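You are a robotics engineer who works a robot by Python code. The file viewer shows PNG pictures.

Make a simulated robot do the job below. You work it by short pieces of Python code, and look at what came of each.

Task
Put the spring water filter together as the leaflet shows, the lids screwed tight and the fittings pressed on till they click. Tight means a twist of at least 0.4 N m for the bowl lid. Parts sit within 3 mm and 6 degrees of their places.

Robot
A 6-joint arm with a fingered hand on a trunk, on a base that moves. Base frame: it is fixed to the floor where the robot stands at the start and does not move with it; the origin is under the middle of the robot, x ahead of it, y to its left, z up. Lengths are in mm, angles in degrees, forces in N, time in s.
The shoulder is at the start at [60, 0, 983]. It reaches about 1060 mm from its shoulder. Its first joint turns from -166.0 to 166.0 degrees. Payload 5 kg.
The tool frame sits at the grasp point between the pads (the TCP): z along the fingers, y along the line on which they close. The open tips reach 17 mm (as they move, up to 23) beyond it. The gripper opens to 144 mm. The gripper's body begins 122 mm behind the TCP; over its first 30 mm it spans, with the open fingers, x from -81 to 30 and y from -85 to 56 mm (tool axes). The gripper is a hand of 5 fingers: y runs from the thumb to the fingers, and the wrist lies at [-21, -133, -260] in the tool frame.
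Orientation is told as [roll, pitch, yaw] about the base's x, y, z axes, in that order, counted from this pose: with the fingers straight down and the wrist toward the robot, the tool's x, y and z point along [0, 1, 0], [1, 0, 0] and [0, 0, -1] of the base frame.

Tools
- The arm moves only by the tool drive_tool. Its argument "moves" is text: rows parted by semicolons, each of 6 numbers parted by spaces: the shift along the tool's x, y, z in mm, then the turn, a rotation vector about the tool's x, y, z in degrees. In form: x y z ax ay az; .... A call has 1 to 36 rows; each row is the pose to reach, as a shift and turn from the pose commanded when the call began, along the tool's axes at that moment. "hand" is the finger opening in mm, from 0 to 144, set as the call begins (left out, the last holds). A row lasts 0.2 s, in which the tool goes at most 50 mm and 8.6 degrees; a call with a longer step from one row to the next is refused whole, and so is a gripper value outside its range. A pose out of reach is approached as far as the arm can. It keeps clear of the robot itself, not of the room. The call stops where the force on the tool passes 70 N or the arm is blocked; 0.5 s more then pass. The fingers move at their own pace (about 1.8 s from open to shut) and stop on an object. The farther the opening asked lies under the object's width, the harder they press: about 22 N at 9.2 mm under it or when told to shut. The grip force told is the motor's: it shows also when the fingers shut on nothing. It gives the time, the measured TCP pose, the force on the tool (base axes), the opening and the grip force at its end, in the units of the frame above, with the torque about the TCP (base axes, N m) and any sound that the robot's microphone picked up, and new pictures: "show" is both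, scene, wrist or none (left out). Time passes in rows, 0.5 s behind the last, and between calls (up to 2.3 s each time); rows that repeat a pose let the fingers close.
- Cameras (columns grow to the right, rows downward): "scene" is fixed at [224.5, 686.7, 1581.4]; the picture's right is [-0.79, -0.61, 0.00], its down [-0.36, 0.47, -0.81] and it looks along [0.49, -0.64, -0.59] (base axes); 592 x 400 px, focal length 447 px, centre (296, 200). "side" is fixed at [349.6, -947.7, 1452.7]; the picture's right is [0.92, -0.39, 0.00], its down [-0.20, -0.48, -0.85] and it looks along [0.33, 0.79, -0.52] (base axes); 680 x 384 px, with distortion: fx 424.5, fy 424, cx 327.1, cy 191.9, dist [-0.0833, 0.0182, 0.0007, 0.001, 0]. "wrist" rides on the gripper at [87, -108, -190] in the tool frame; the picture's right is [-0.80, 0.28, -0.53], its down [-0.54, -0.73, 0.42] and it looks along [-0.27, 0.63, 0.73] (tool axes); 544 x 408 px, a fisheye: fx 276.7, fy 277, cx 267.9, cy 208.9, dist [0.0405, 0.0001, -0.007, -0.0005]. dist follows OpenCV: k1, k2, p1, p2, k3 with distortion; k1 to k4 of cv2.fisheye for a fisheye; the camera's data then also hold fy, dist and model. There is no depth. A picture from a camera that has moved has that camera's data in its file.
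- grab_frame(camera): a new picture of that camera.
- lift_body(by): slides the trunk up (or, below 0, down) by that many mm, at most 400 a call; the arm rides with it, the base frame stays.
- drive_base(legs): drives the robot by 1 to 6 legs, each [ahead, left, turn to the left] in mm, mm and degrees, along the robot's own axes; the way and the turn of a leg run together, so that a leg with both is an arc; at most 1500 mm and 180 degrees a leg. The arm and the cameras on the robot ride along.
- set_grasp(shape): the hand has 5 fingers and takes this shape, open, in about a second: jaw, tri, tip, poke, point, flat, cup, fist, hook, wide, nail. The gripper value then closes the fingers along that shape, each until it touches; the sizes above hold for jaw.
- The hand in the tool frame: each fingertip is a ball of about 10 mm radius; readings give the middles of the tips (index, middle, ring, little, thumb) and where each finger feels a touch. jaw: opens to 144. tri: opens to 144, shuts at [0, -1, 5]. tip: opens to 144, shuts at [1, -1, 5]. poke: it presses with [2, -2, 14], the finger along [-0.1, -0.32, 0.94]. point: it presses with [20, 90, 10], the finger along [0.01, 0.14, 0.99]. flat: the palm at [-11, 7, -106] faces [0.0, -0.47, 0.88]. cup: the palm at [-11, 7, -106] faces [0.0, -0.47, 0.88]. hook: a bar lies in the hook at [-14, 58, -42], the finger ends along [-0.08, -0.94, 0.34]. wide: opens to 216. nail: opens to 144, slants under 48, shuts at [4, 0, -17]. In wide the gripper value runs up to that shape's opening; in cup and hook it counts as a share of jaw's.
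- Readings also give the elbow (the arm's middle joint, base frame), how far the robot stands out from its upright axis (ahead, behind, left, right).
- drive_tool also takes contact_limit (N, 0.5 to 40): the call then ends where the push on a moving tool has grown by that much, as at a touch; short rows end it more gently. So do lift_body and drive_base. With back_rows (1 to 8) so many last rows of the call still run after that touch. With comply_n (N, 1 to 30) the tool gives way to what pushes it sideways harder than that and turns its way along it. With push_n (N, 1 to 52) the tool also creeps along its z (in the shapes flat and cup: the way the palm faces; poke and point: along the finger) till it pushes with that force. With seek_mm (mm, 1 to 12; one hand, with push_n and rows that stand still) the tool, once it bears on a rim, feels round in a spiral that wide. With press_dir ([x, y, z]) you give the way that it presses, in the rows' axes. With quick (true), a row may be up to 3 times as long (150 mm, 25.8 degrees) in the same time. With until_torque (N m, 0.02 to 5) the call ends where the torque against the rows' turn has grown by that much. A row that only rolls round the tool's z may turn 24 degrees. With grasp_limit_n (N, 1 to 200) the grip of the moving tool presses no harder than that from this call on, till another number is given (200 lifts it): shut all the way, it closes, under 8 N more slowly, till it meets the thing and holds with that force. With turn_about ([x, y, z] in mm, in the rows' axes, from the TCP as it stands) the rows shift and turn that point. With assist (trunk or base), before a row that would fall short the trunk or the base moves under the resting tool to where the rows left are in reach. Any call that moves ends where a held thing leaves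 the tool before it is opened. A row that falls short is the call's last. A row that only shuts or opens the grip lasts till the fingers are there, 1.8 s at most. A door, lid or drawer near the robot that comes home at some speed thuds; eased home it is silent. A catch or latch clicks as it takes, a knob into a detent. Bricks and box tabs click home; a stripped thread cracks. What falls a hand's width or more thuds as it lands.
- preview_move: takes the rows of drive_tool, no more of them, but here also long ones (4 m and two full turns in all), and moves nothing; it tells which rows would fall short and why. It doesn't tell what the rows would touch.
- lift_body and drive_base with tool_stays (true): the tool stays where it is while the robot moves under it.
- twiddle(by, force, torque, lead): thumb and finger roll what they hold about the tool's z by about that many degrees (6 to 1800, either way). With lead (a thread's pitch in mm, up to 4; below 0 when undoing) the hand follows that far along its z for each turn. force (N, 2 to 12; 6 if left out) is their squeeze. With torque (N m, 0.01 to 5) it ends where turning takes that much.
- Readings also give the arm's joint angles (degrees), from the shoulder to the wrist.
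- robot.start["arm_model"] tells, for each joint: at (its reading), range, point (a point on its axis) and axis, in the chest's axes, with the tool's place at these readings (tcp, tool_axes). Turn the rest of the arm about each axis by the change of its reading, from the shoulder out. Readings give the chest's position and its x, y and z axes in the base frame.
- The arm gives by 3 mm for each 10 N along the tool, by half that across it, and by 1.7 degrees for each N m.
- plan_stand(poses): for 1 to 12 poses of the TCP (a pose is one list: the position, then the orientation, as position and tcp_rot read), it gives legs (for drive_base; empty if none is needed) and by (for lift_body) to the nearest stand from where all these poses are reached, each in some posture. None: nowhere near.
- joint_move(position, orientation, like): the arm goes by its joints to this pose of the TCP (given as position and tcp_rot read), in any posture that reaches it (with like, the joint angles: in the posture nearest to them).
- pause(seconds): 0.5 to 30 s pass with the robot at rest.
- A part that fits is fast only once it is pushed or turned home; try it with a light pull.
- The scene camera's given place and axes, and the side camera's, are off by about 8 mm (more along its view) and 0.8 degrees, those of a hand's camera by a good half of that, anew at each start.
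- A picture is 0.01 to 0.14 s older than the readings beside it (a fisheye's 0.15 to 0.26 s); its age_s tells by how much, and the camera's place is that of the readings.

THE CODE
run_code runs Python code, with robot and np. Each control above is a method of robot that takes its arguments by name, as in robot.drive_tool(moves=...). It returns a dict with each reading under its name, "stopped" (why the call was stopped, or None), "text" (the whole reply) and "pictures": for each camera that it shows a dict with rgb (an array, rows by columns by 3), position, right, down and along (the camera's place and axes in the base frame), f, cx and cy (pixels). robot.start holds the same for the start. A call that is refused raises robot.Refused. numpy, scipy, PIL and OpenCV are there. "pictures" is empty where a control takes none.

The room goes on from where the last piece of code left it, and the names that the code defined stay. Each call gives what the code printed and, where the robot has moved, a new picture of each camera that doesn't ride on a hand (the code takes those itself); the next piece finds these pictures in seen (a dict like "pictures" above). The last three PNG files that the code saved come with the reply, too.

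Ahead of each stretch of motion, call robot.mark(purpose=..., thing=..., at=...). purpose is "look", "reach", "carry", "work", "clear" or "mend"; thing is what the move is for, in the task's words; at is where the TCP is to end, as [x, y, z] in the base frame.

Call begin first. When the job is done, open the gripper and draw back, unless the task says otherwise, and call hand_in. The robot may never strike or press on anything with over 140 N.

Request:
begin()

```text
The code runs in /workdir/runs/start0.
t: 0.0
position: [391.2, -329.2, 1139.2]
tcp_rot: [0.0, 0.0, 0.0]
contact_force: [-0.7, 0.7, -0.3]
wrist_torque: [0.0, 0.03, 0.01]
opening: 143.7
grip_force: 0.1
shape: jaw
fingertips: [[9.0, 80.5, 5.1], [-15.8, 82.2, 5.7], [-39.0, 83.0, -0.1], [-60.4, 80.0, -26.3], [0.0, -83.3, 2.7]]
joint angles: [60.5, -7.3, 0.0, 94.2, 6.2, 89.9, -90.4]
elbow: [55.8, 7.1, 1340.4]
trunk travel left (down, up): [-392.0, 198.0]
robot x, y, heading: [2.2, 0.4, -0.2]
stands out: [499.0, 319.0, 319.0, 417.0]
chest position: [-0.0, -0.7, 982.2]
chest axes: [[1.0, 0.0, -0.0002], [0.0, 1.0, 0.0004], [0.0002, -0.0004, 1.0]]
at 0 s; pictures: scene, side
```

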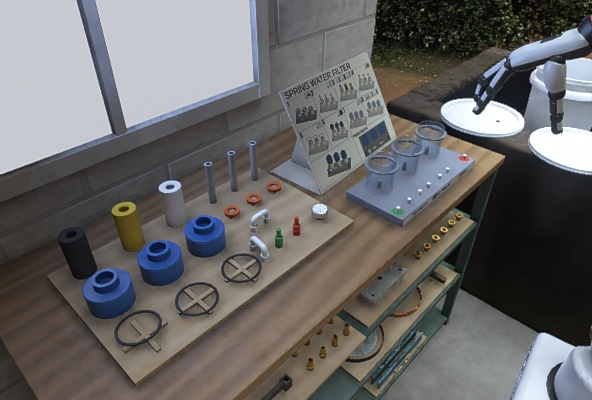

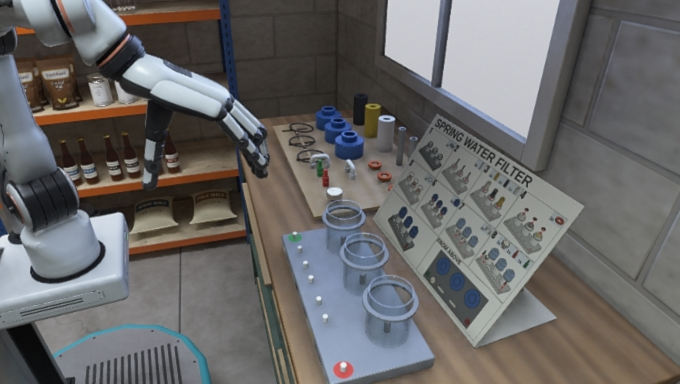

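```python
import numpy as np, cv2
from PIL import Image
print(robot.start.keys())
print(robot.start['arm_model'])
for k,v in robot.start['pictures'].items():
    print(k,{a:b for a,b in v.items() if a!='rgb'})
def save(rgb,name,box=None,s=1):
    im=Image.fromarray(np.asarray(rgb).astype(np.uint8))
    if box: im=im.crop(box)
    if s!=1: im=im.resize((int(im.width*s),int(im.height*s)),Image.LANCZOS)
    im.save(name)
r=robot.grab_frame(camera='wrist')
print(r.keys()); print(r['text'])
w=r['pictures']['wrist']
print({a:b for a,b in w.items() if a!='rgb'})
save(w['rgb'],'w.png',s=2)
save(robot.start['pictures']['side']['rgb'],'a.png',(360,100,600,360),5)
save(robot.start['pictures']['scene']['rgb'],'b.png',(260,40,490,240),5)
```

```text
dict_keys(['stopped', 'text', 't', 'position', 'tcp_rot', 'contact_force', 'wrist_torque', 'opening', 'grip_force', 'shape', 'fingertips', 'joint angles', 'elbow', 'trunk travel left (down, up)', 'robot x, y, heading', 'stands out', 'chest position', 'chest axes', 'pictures', 'arm_model'])
{'at': [60.49, -7.35, 0.0, 94.16, 6.22, 89.87, -90.39], 'range': [[-164.0, 164.0], [-84.0, 118.0], [0.0, 0.0], [2.0, 147.0], [-164.0, 164.0], [-164.0, 164.0], [-172.0, 172.0]], 'point': [[59.9, 0.3, -171.4], [59.8, 0.3, 0.3], [53.1, 12.2, 105.5], [56.6, 6.1, 356.1], [120.1, -106.1, 402.5], [257.3, -348.5, 418.1], [299.4, -348.6, 362.2]], 'axis': [[0.0002, -0.0004, -1.0], [0.8702, 0.4926, 0.0], [0.0, 0.0, 0.0], [0.8702, 0.4926, 0.0], [0.4919, -0.8689, 0.0559], [0.9926, -0.0059, 0.1216], [0.6018, -0.0005, -0.7987]], 'slides': [False, False, False, False, False, False, False], 'tcp': [390.6, -327.4, 157.9], 'tool_axes': [[0.0001, 1.0, -0.0006], [1.0, -0.0001, 0.0], [0.0, -0.0006, -1.0]]}
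scene {'position': array([ 224.5,  686.7, 1581.4]), 'right': array([-0.7933, -0.6088,  0.    ]), 'down': array([-0.3589,  0.4678, -0.8077]), 'along': array([ 0.4917, -0.6408, -0.5896]), 'f': 446.9, 'cx': 296.0, 'cy': 200.0, 'age_s': 0.088}
wrist {'position': array([ 282.3, -241.4, 1331.4]), 'right': array([ 0.2841, -0.7961,  0.5344]), 'down': array([-0.7255, -0.543 , -0.423 ]), 'along': array([ 0.6269, -0.2675, -0.7318]), 'f': 276.7, 'cx': 267.9, 'cy': 208.9, 'fy': 277.0, 'dist': array([ 0.0405,  0.0001, -0.007 , -0.0005]), 'model': 'fisheye', 'age_s': 0.197}
side {'position': array([ 349.6, -947.7, 1452.7]), 'right': array([ 0.9224, -0.3863,  0.    ]), 'down': array([-0.2004, -0.4785, -0.8549]), 'along': array([ 0.3303,  0.7886, -0.5188]), 'f': 424.5, 'cx': 327.1, 'cy': 191.9, 'fy': 424.0, 'dist': array([-0.0833,  0.0182,  0.0007,  0.001 ,  0.    ]), 'model': 'radial', 'age_s': 0.1}
dict_keys(['stopped', 'text', 'taken', 'pictures'])
taken
{'position': array([ 282.3, -241.4, 1331.4]), 'right': array([ 0.2841, -0.7961,  0.5344]), 'down': array([-0.7255, -0.543 , -0.423 ]), 'along': array([ 0.6269, -0.2675, -0.7318]), 'f': 276.7, 'cx': 267.9, 'cy': 208.9, 'fy': 277.0, 'dist': array([ 0.0405,  0.0001, -0.007 , -0.0005]), 'model': 'fisheye', 'age_s': 0.197}
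at 0 s; pictures: w.png, a.png, b.png
```

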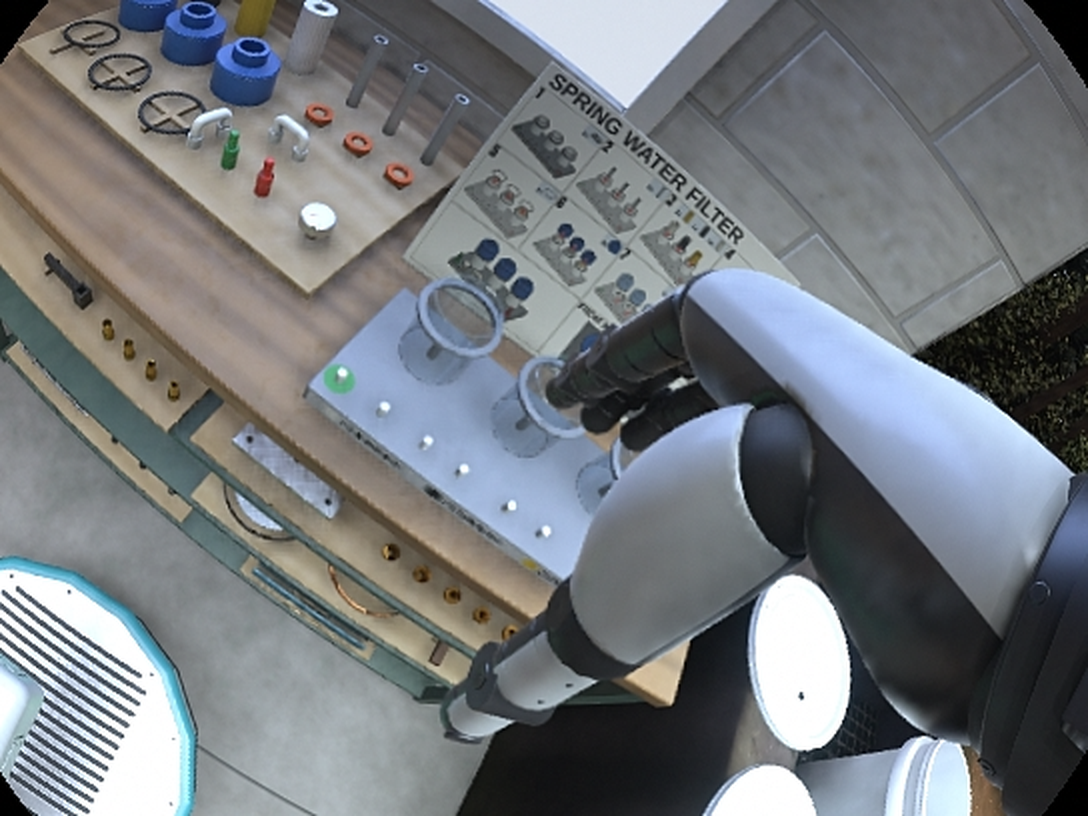

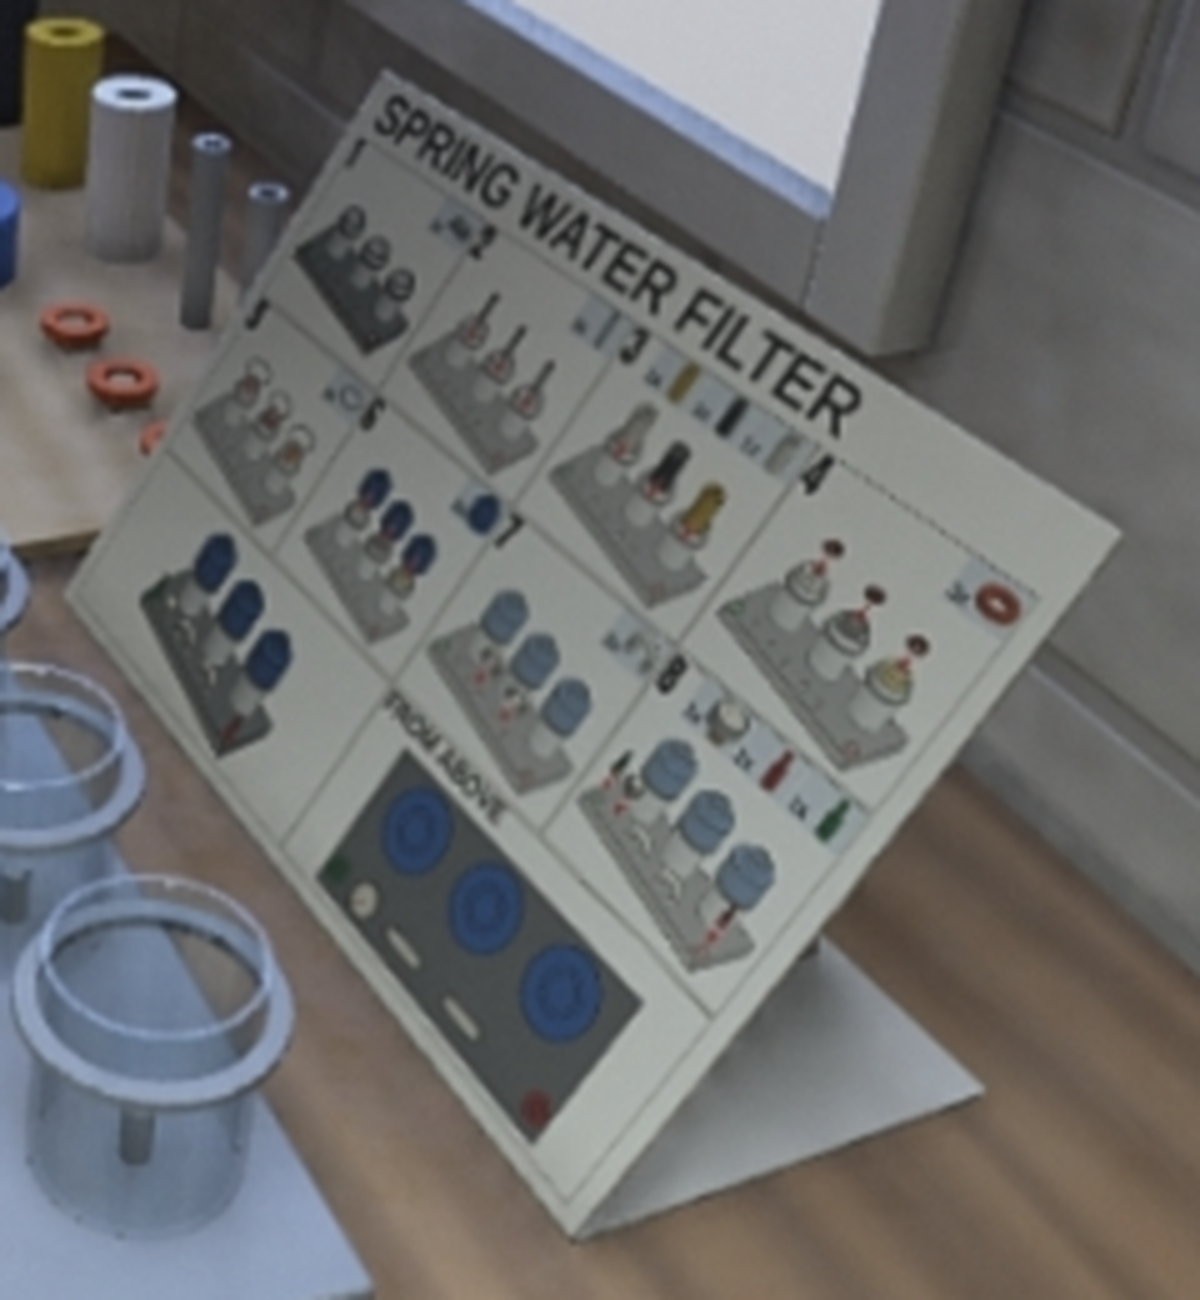

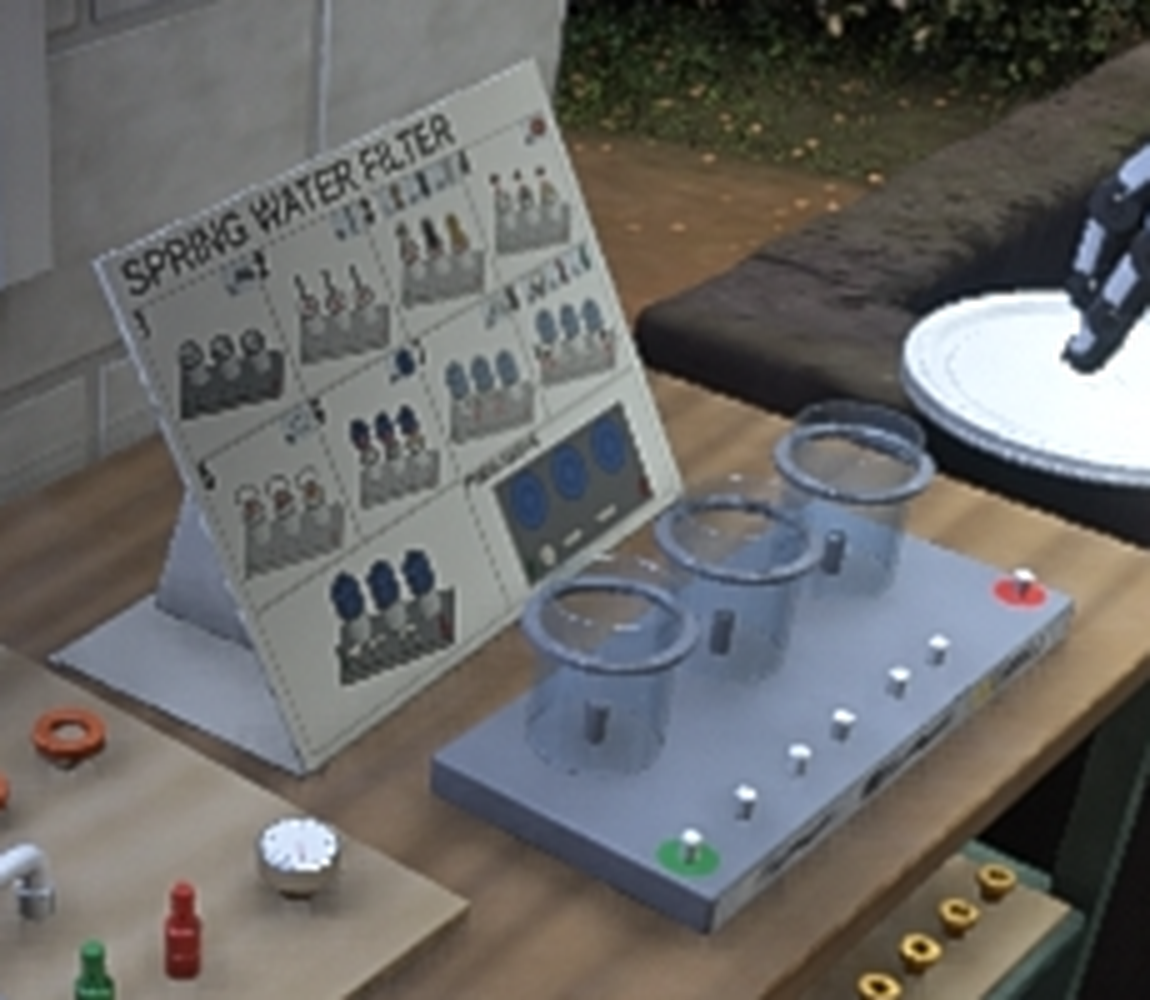

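```python
def avg(cam,n=8):
    acc=None
    for i in range(n):
        p=robot.grab_frame(camera=cam)['pictures'][cam]
        a=p['rgb'].astype(np.float32)
        acc=a if acc is None else acc+a
    p=dict(p); p['rgb']=np.clip(acc/n+0.5,0,255).astype(np.uint8); p['f32']=acc/n
    return p
S0=avg('scene',12); D0=avg('side',12); W0=avg('wrist',12)
src=np.float32([[360+385/5,100+68/5],[360+1122/5,100+530/5],[360+578/5,100+1240/5],[360+65/5,100+597/5]])-0.5
dst=np.float32([[0,0],[1500,0],[1500,1100],[0,1100]])
H=cv2.getPerspectiveTransform(src,dst)
save(cv2.warpPerspective(D0['rgb'],H,(1500,1100),flags=cv2.INTER_LANCZOS4),'a.png')
save(S0['rgb'],'b.png',(40,130,360,390),4.5)
save(D0['rgb'],'c.png',(260,80,440,230),7)
```

```text
at 0 s; pictures: a.png, b.png, c.png
```

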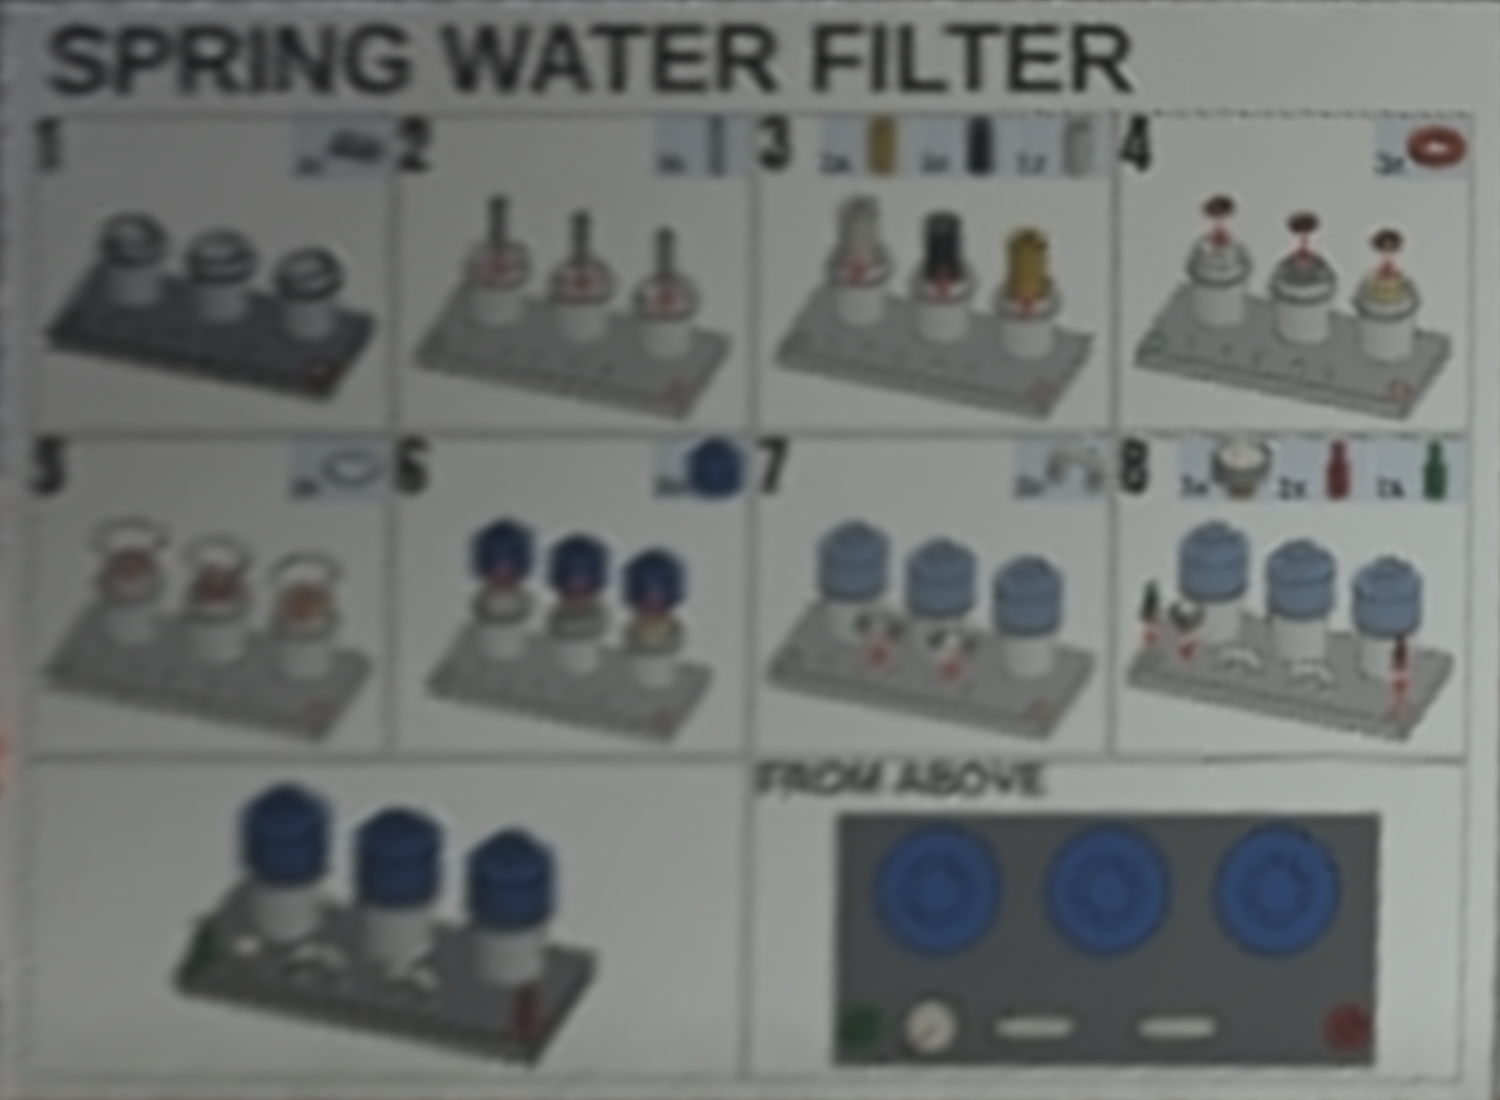

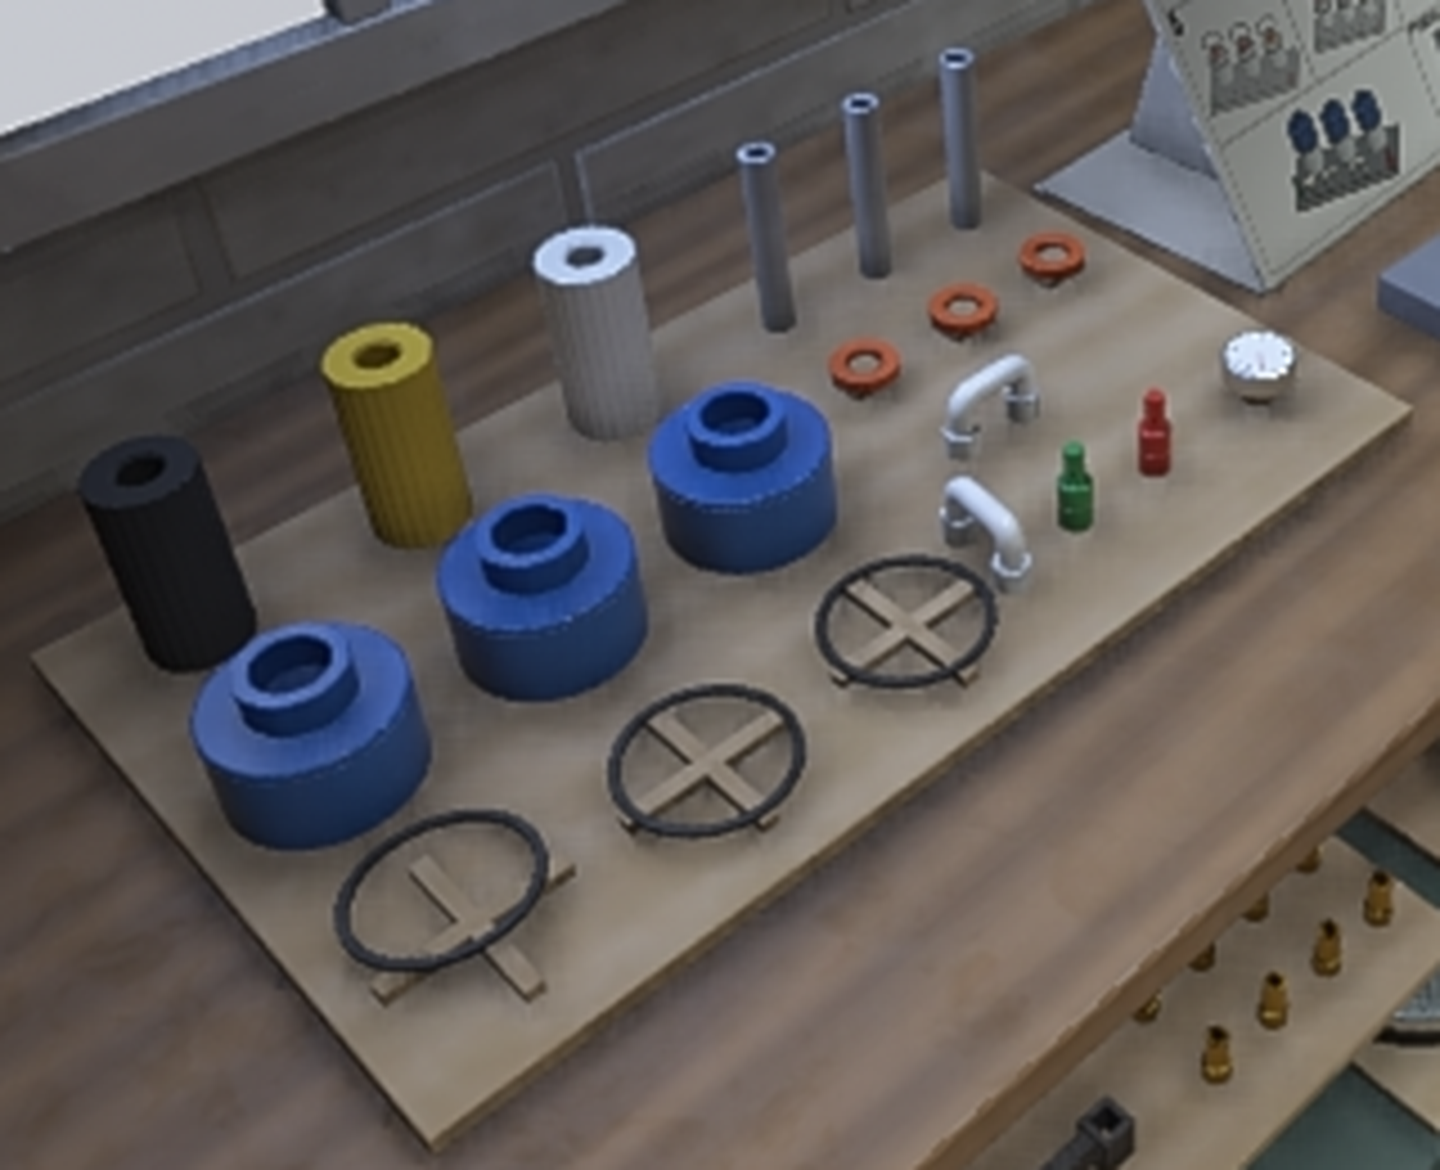

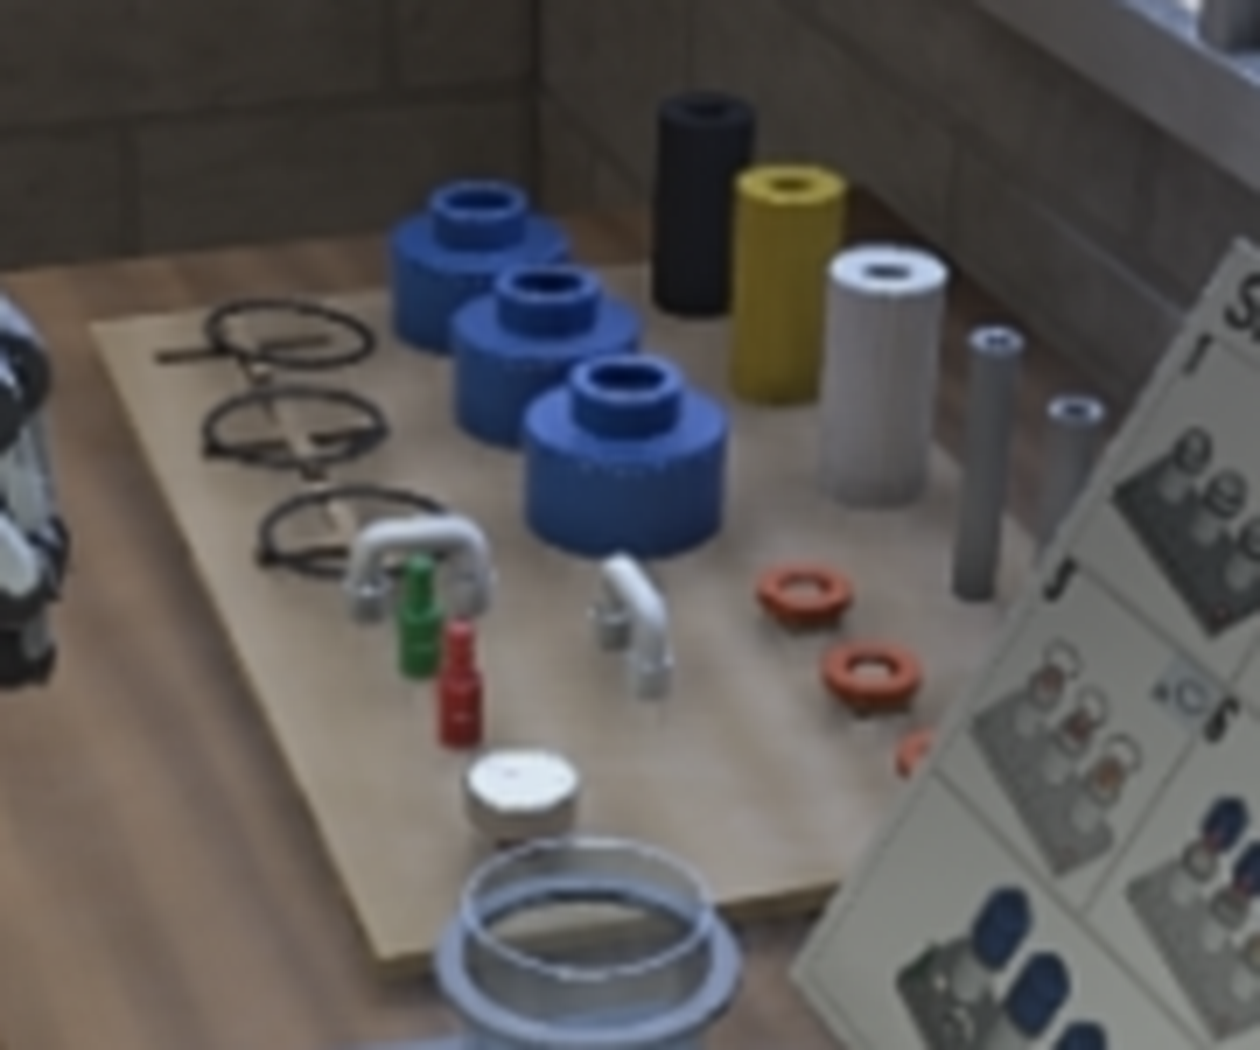

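```python
from PIL import ImageDraw
from scipy.spatial.transform import Rotation as Rot
from scipy.optimize import least_squares
def zoom(p,name,box,s,grid=10,pts=None,lines=None,gamma=1.0):
    rgb=p['rgb'] if isinstance(p,dict) else p
    if gamma!=1: rgb=(255*(rgb/255.)**gamma).astype(np.uint8)
    x0,y0,x1,y1=[int(b) for b in box]
    im=Image.fromarray(rgb).crop((x0,y0,x1,y1)); im=im.resize((int(im.width*s),int(im.height*s)),Image.BICUBIC)
    d=ImageDraw.Draw(im)
    T=lambda u,v:((u-x0+0.5)*s,(v-y0+0.5)*s)
    if grid:
        for x in range((x0//grid+1)*grid,x1,grid):
            X=T(x,0)[0]; d.line([(X,0),(X,8)],fill=(255,255,0)); d.text((X+2,8),str(x),fill=(255,255,0))
        for y in range((y0//grid+1)*grid,y1,grid):
            Y=T(0,y)[1]; d.line([(0,Y),(8,Y)],fill=(255,255,0)); d.text((10,Y-5),str(y),fill=(255,255,0))
    if pts is not None:
        for (u,v) in pts:
            X,Y=T(u,v); d.line([(X-5,Y),(X+5,Y)],fill=(255,0,255)); d.line([(X,Y-5),(X,Y+5)],fill=(255,0,255))
    if lines is not None:
        for L in lines:
            for (u,v) in L:
                X,Y=T(u,v); d.ellipse([X-1,Y-1,X+1,Y+1],fill=(0,255,0))
    if name: im.save(name)
    return im
zoom(S0,'a.png',(335,110,485,235),9)
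zoom(D0,'b.png',(270,190,445,384),7)
zoom(W0,'c.png',(140,125,320,300),7)
```

```text
at 0 s; pictures: a.png, b.png, c.png
```

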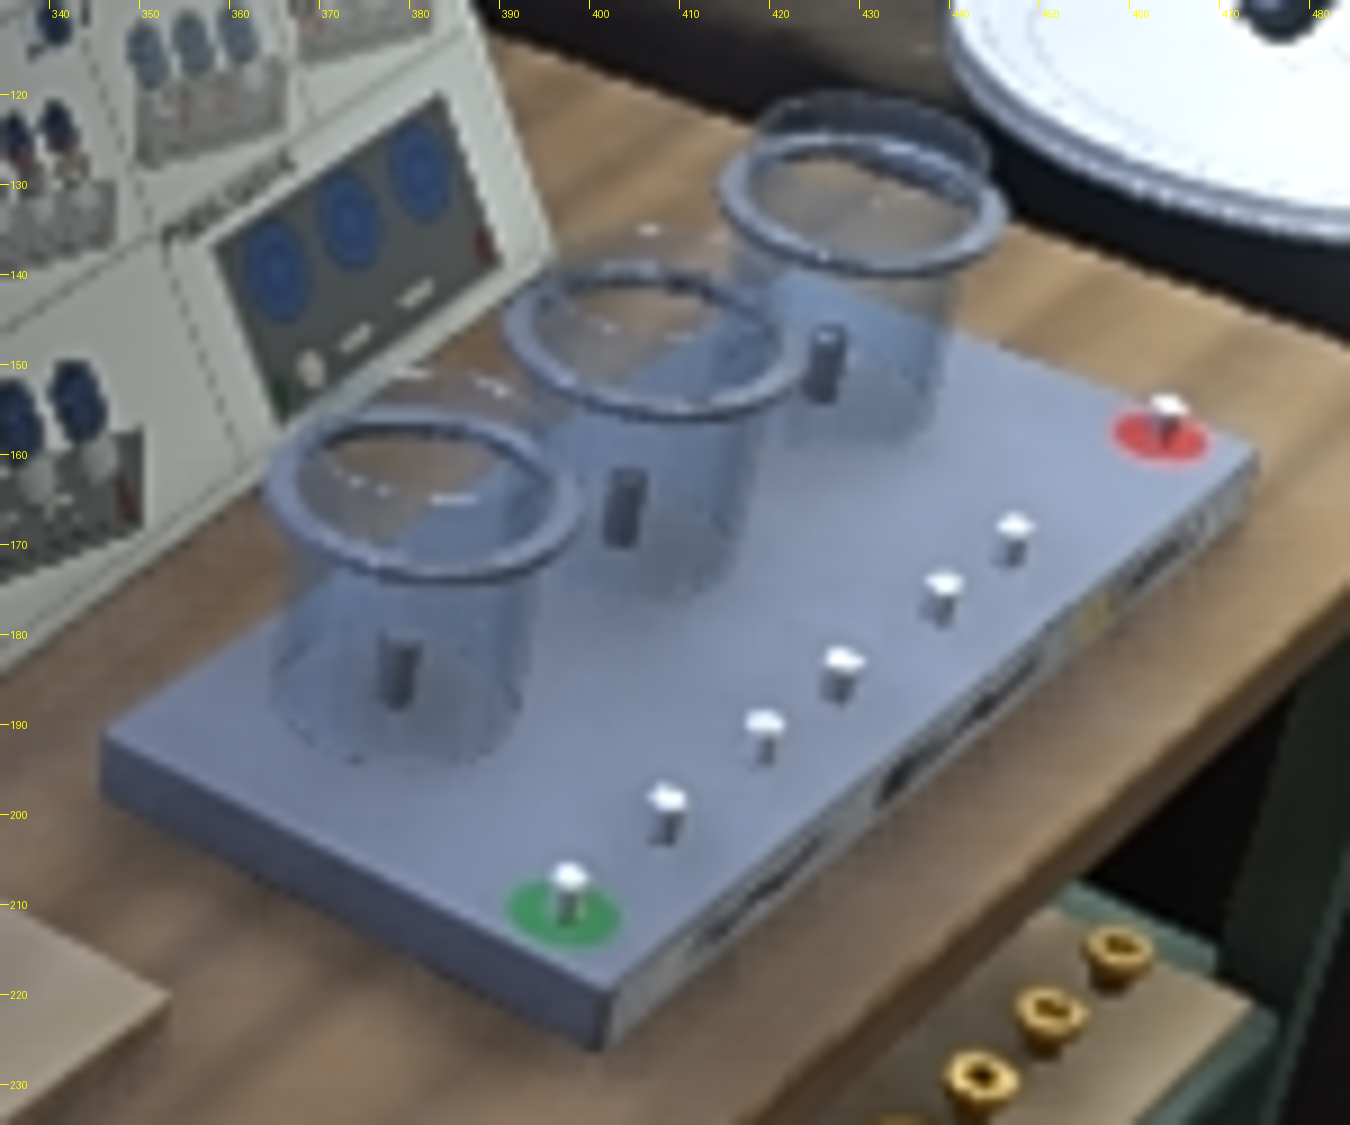

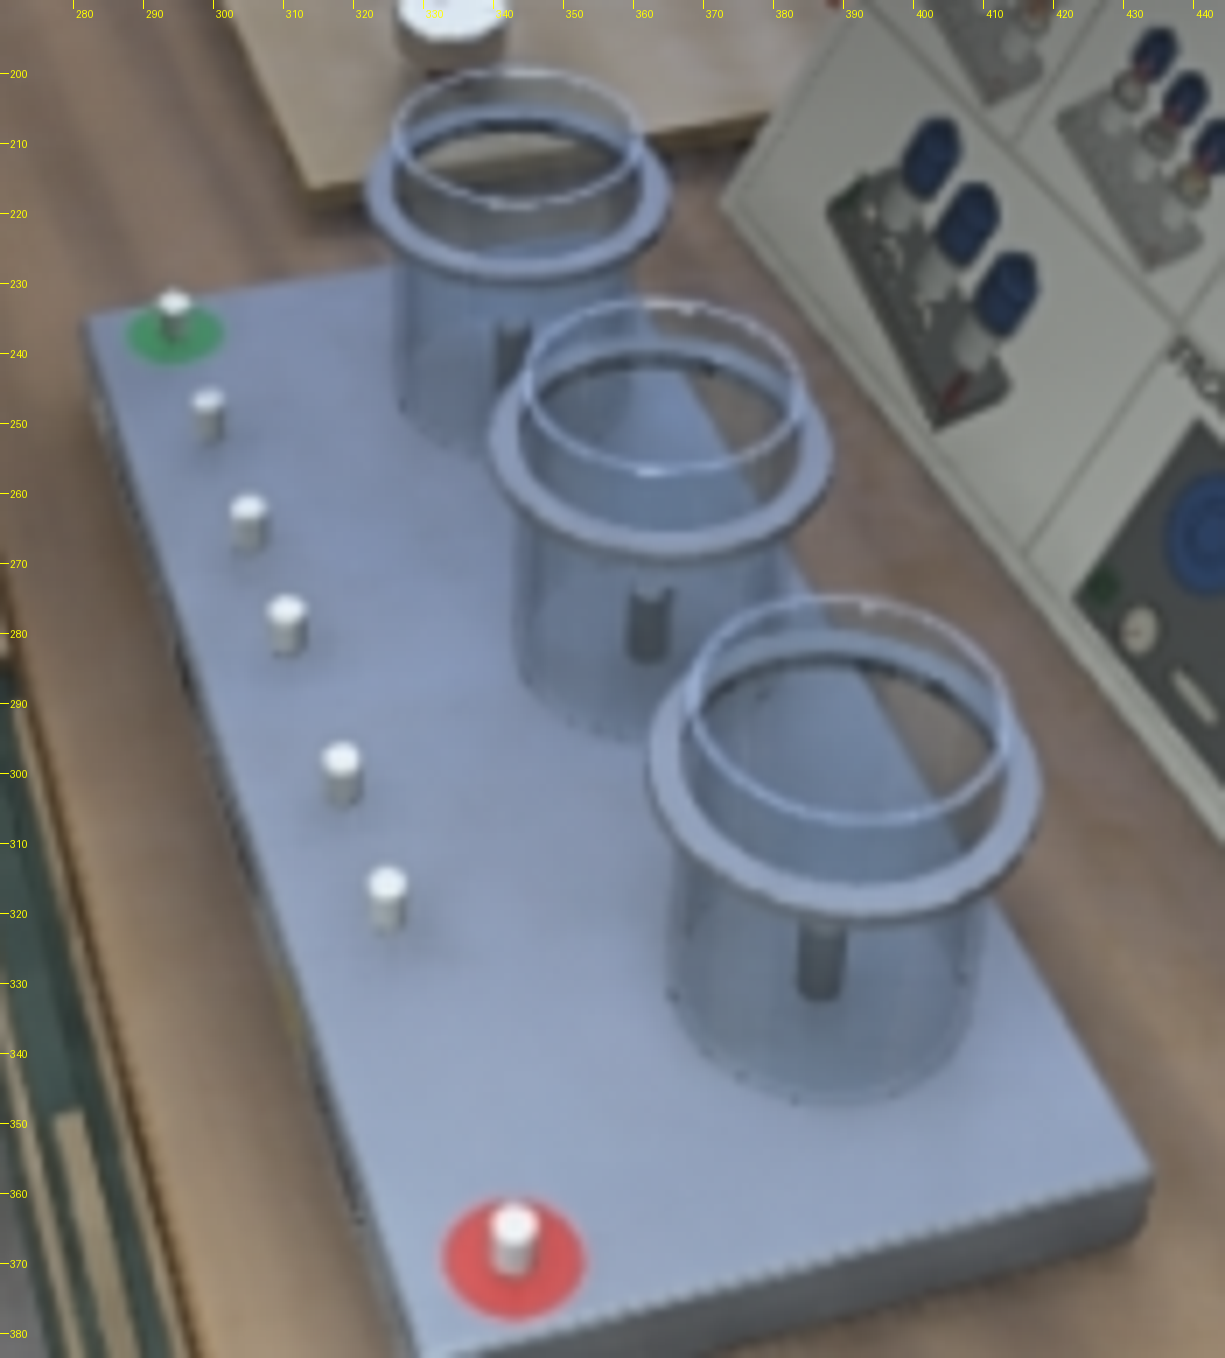

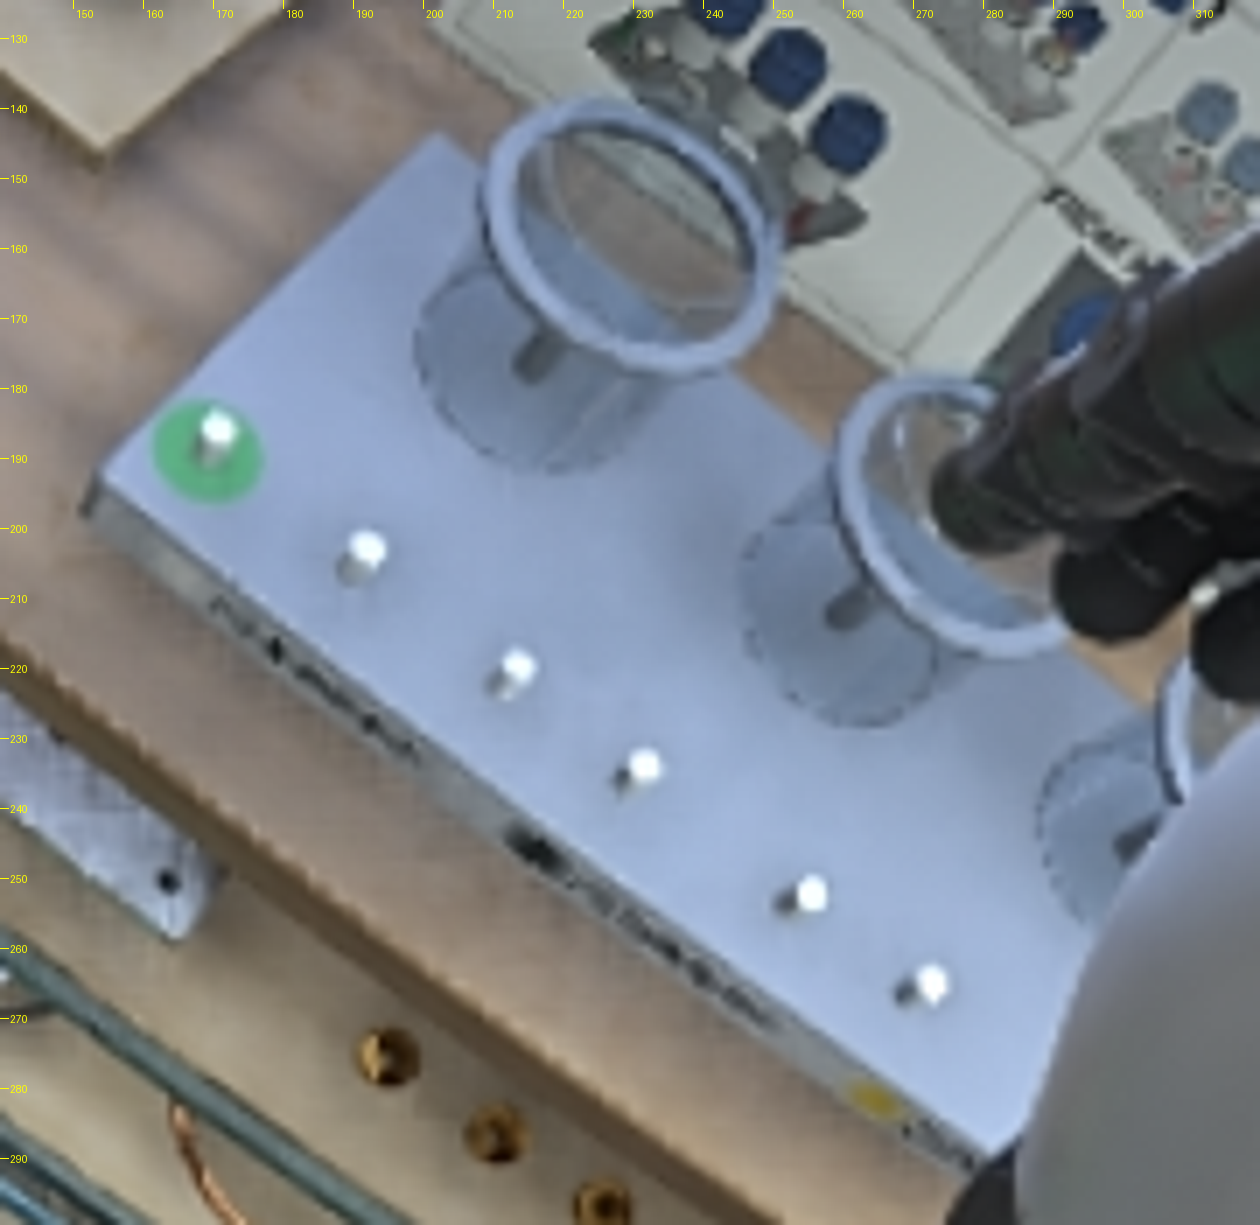

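```python
zoom(W0,'a.png',(0,0,250,155),6)
zoom(S0,'b.png',(195,130,360,280),8)
zoom(D0,'c.png',(265,85,425,225),8)
```

```text
at 0 s; pictures: a.png, b.png, c.png
```

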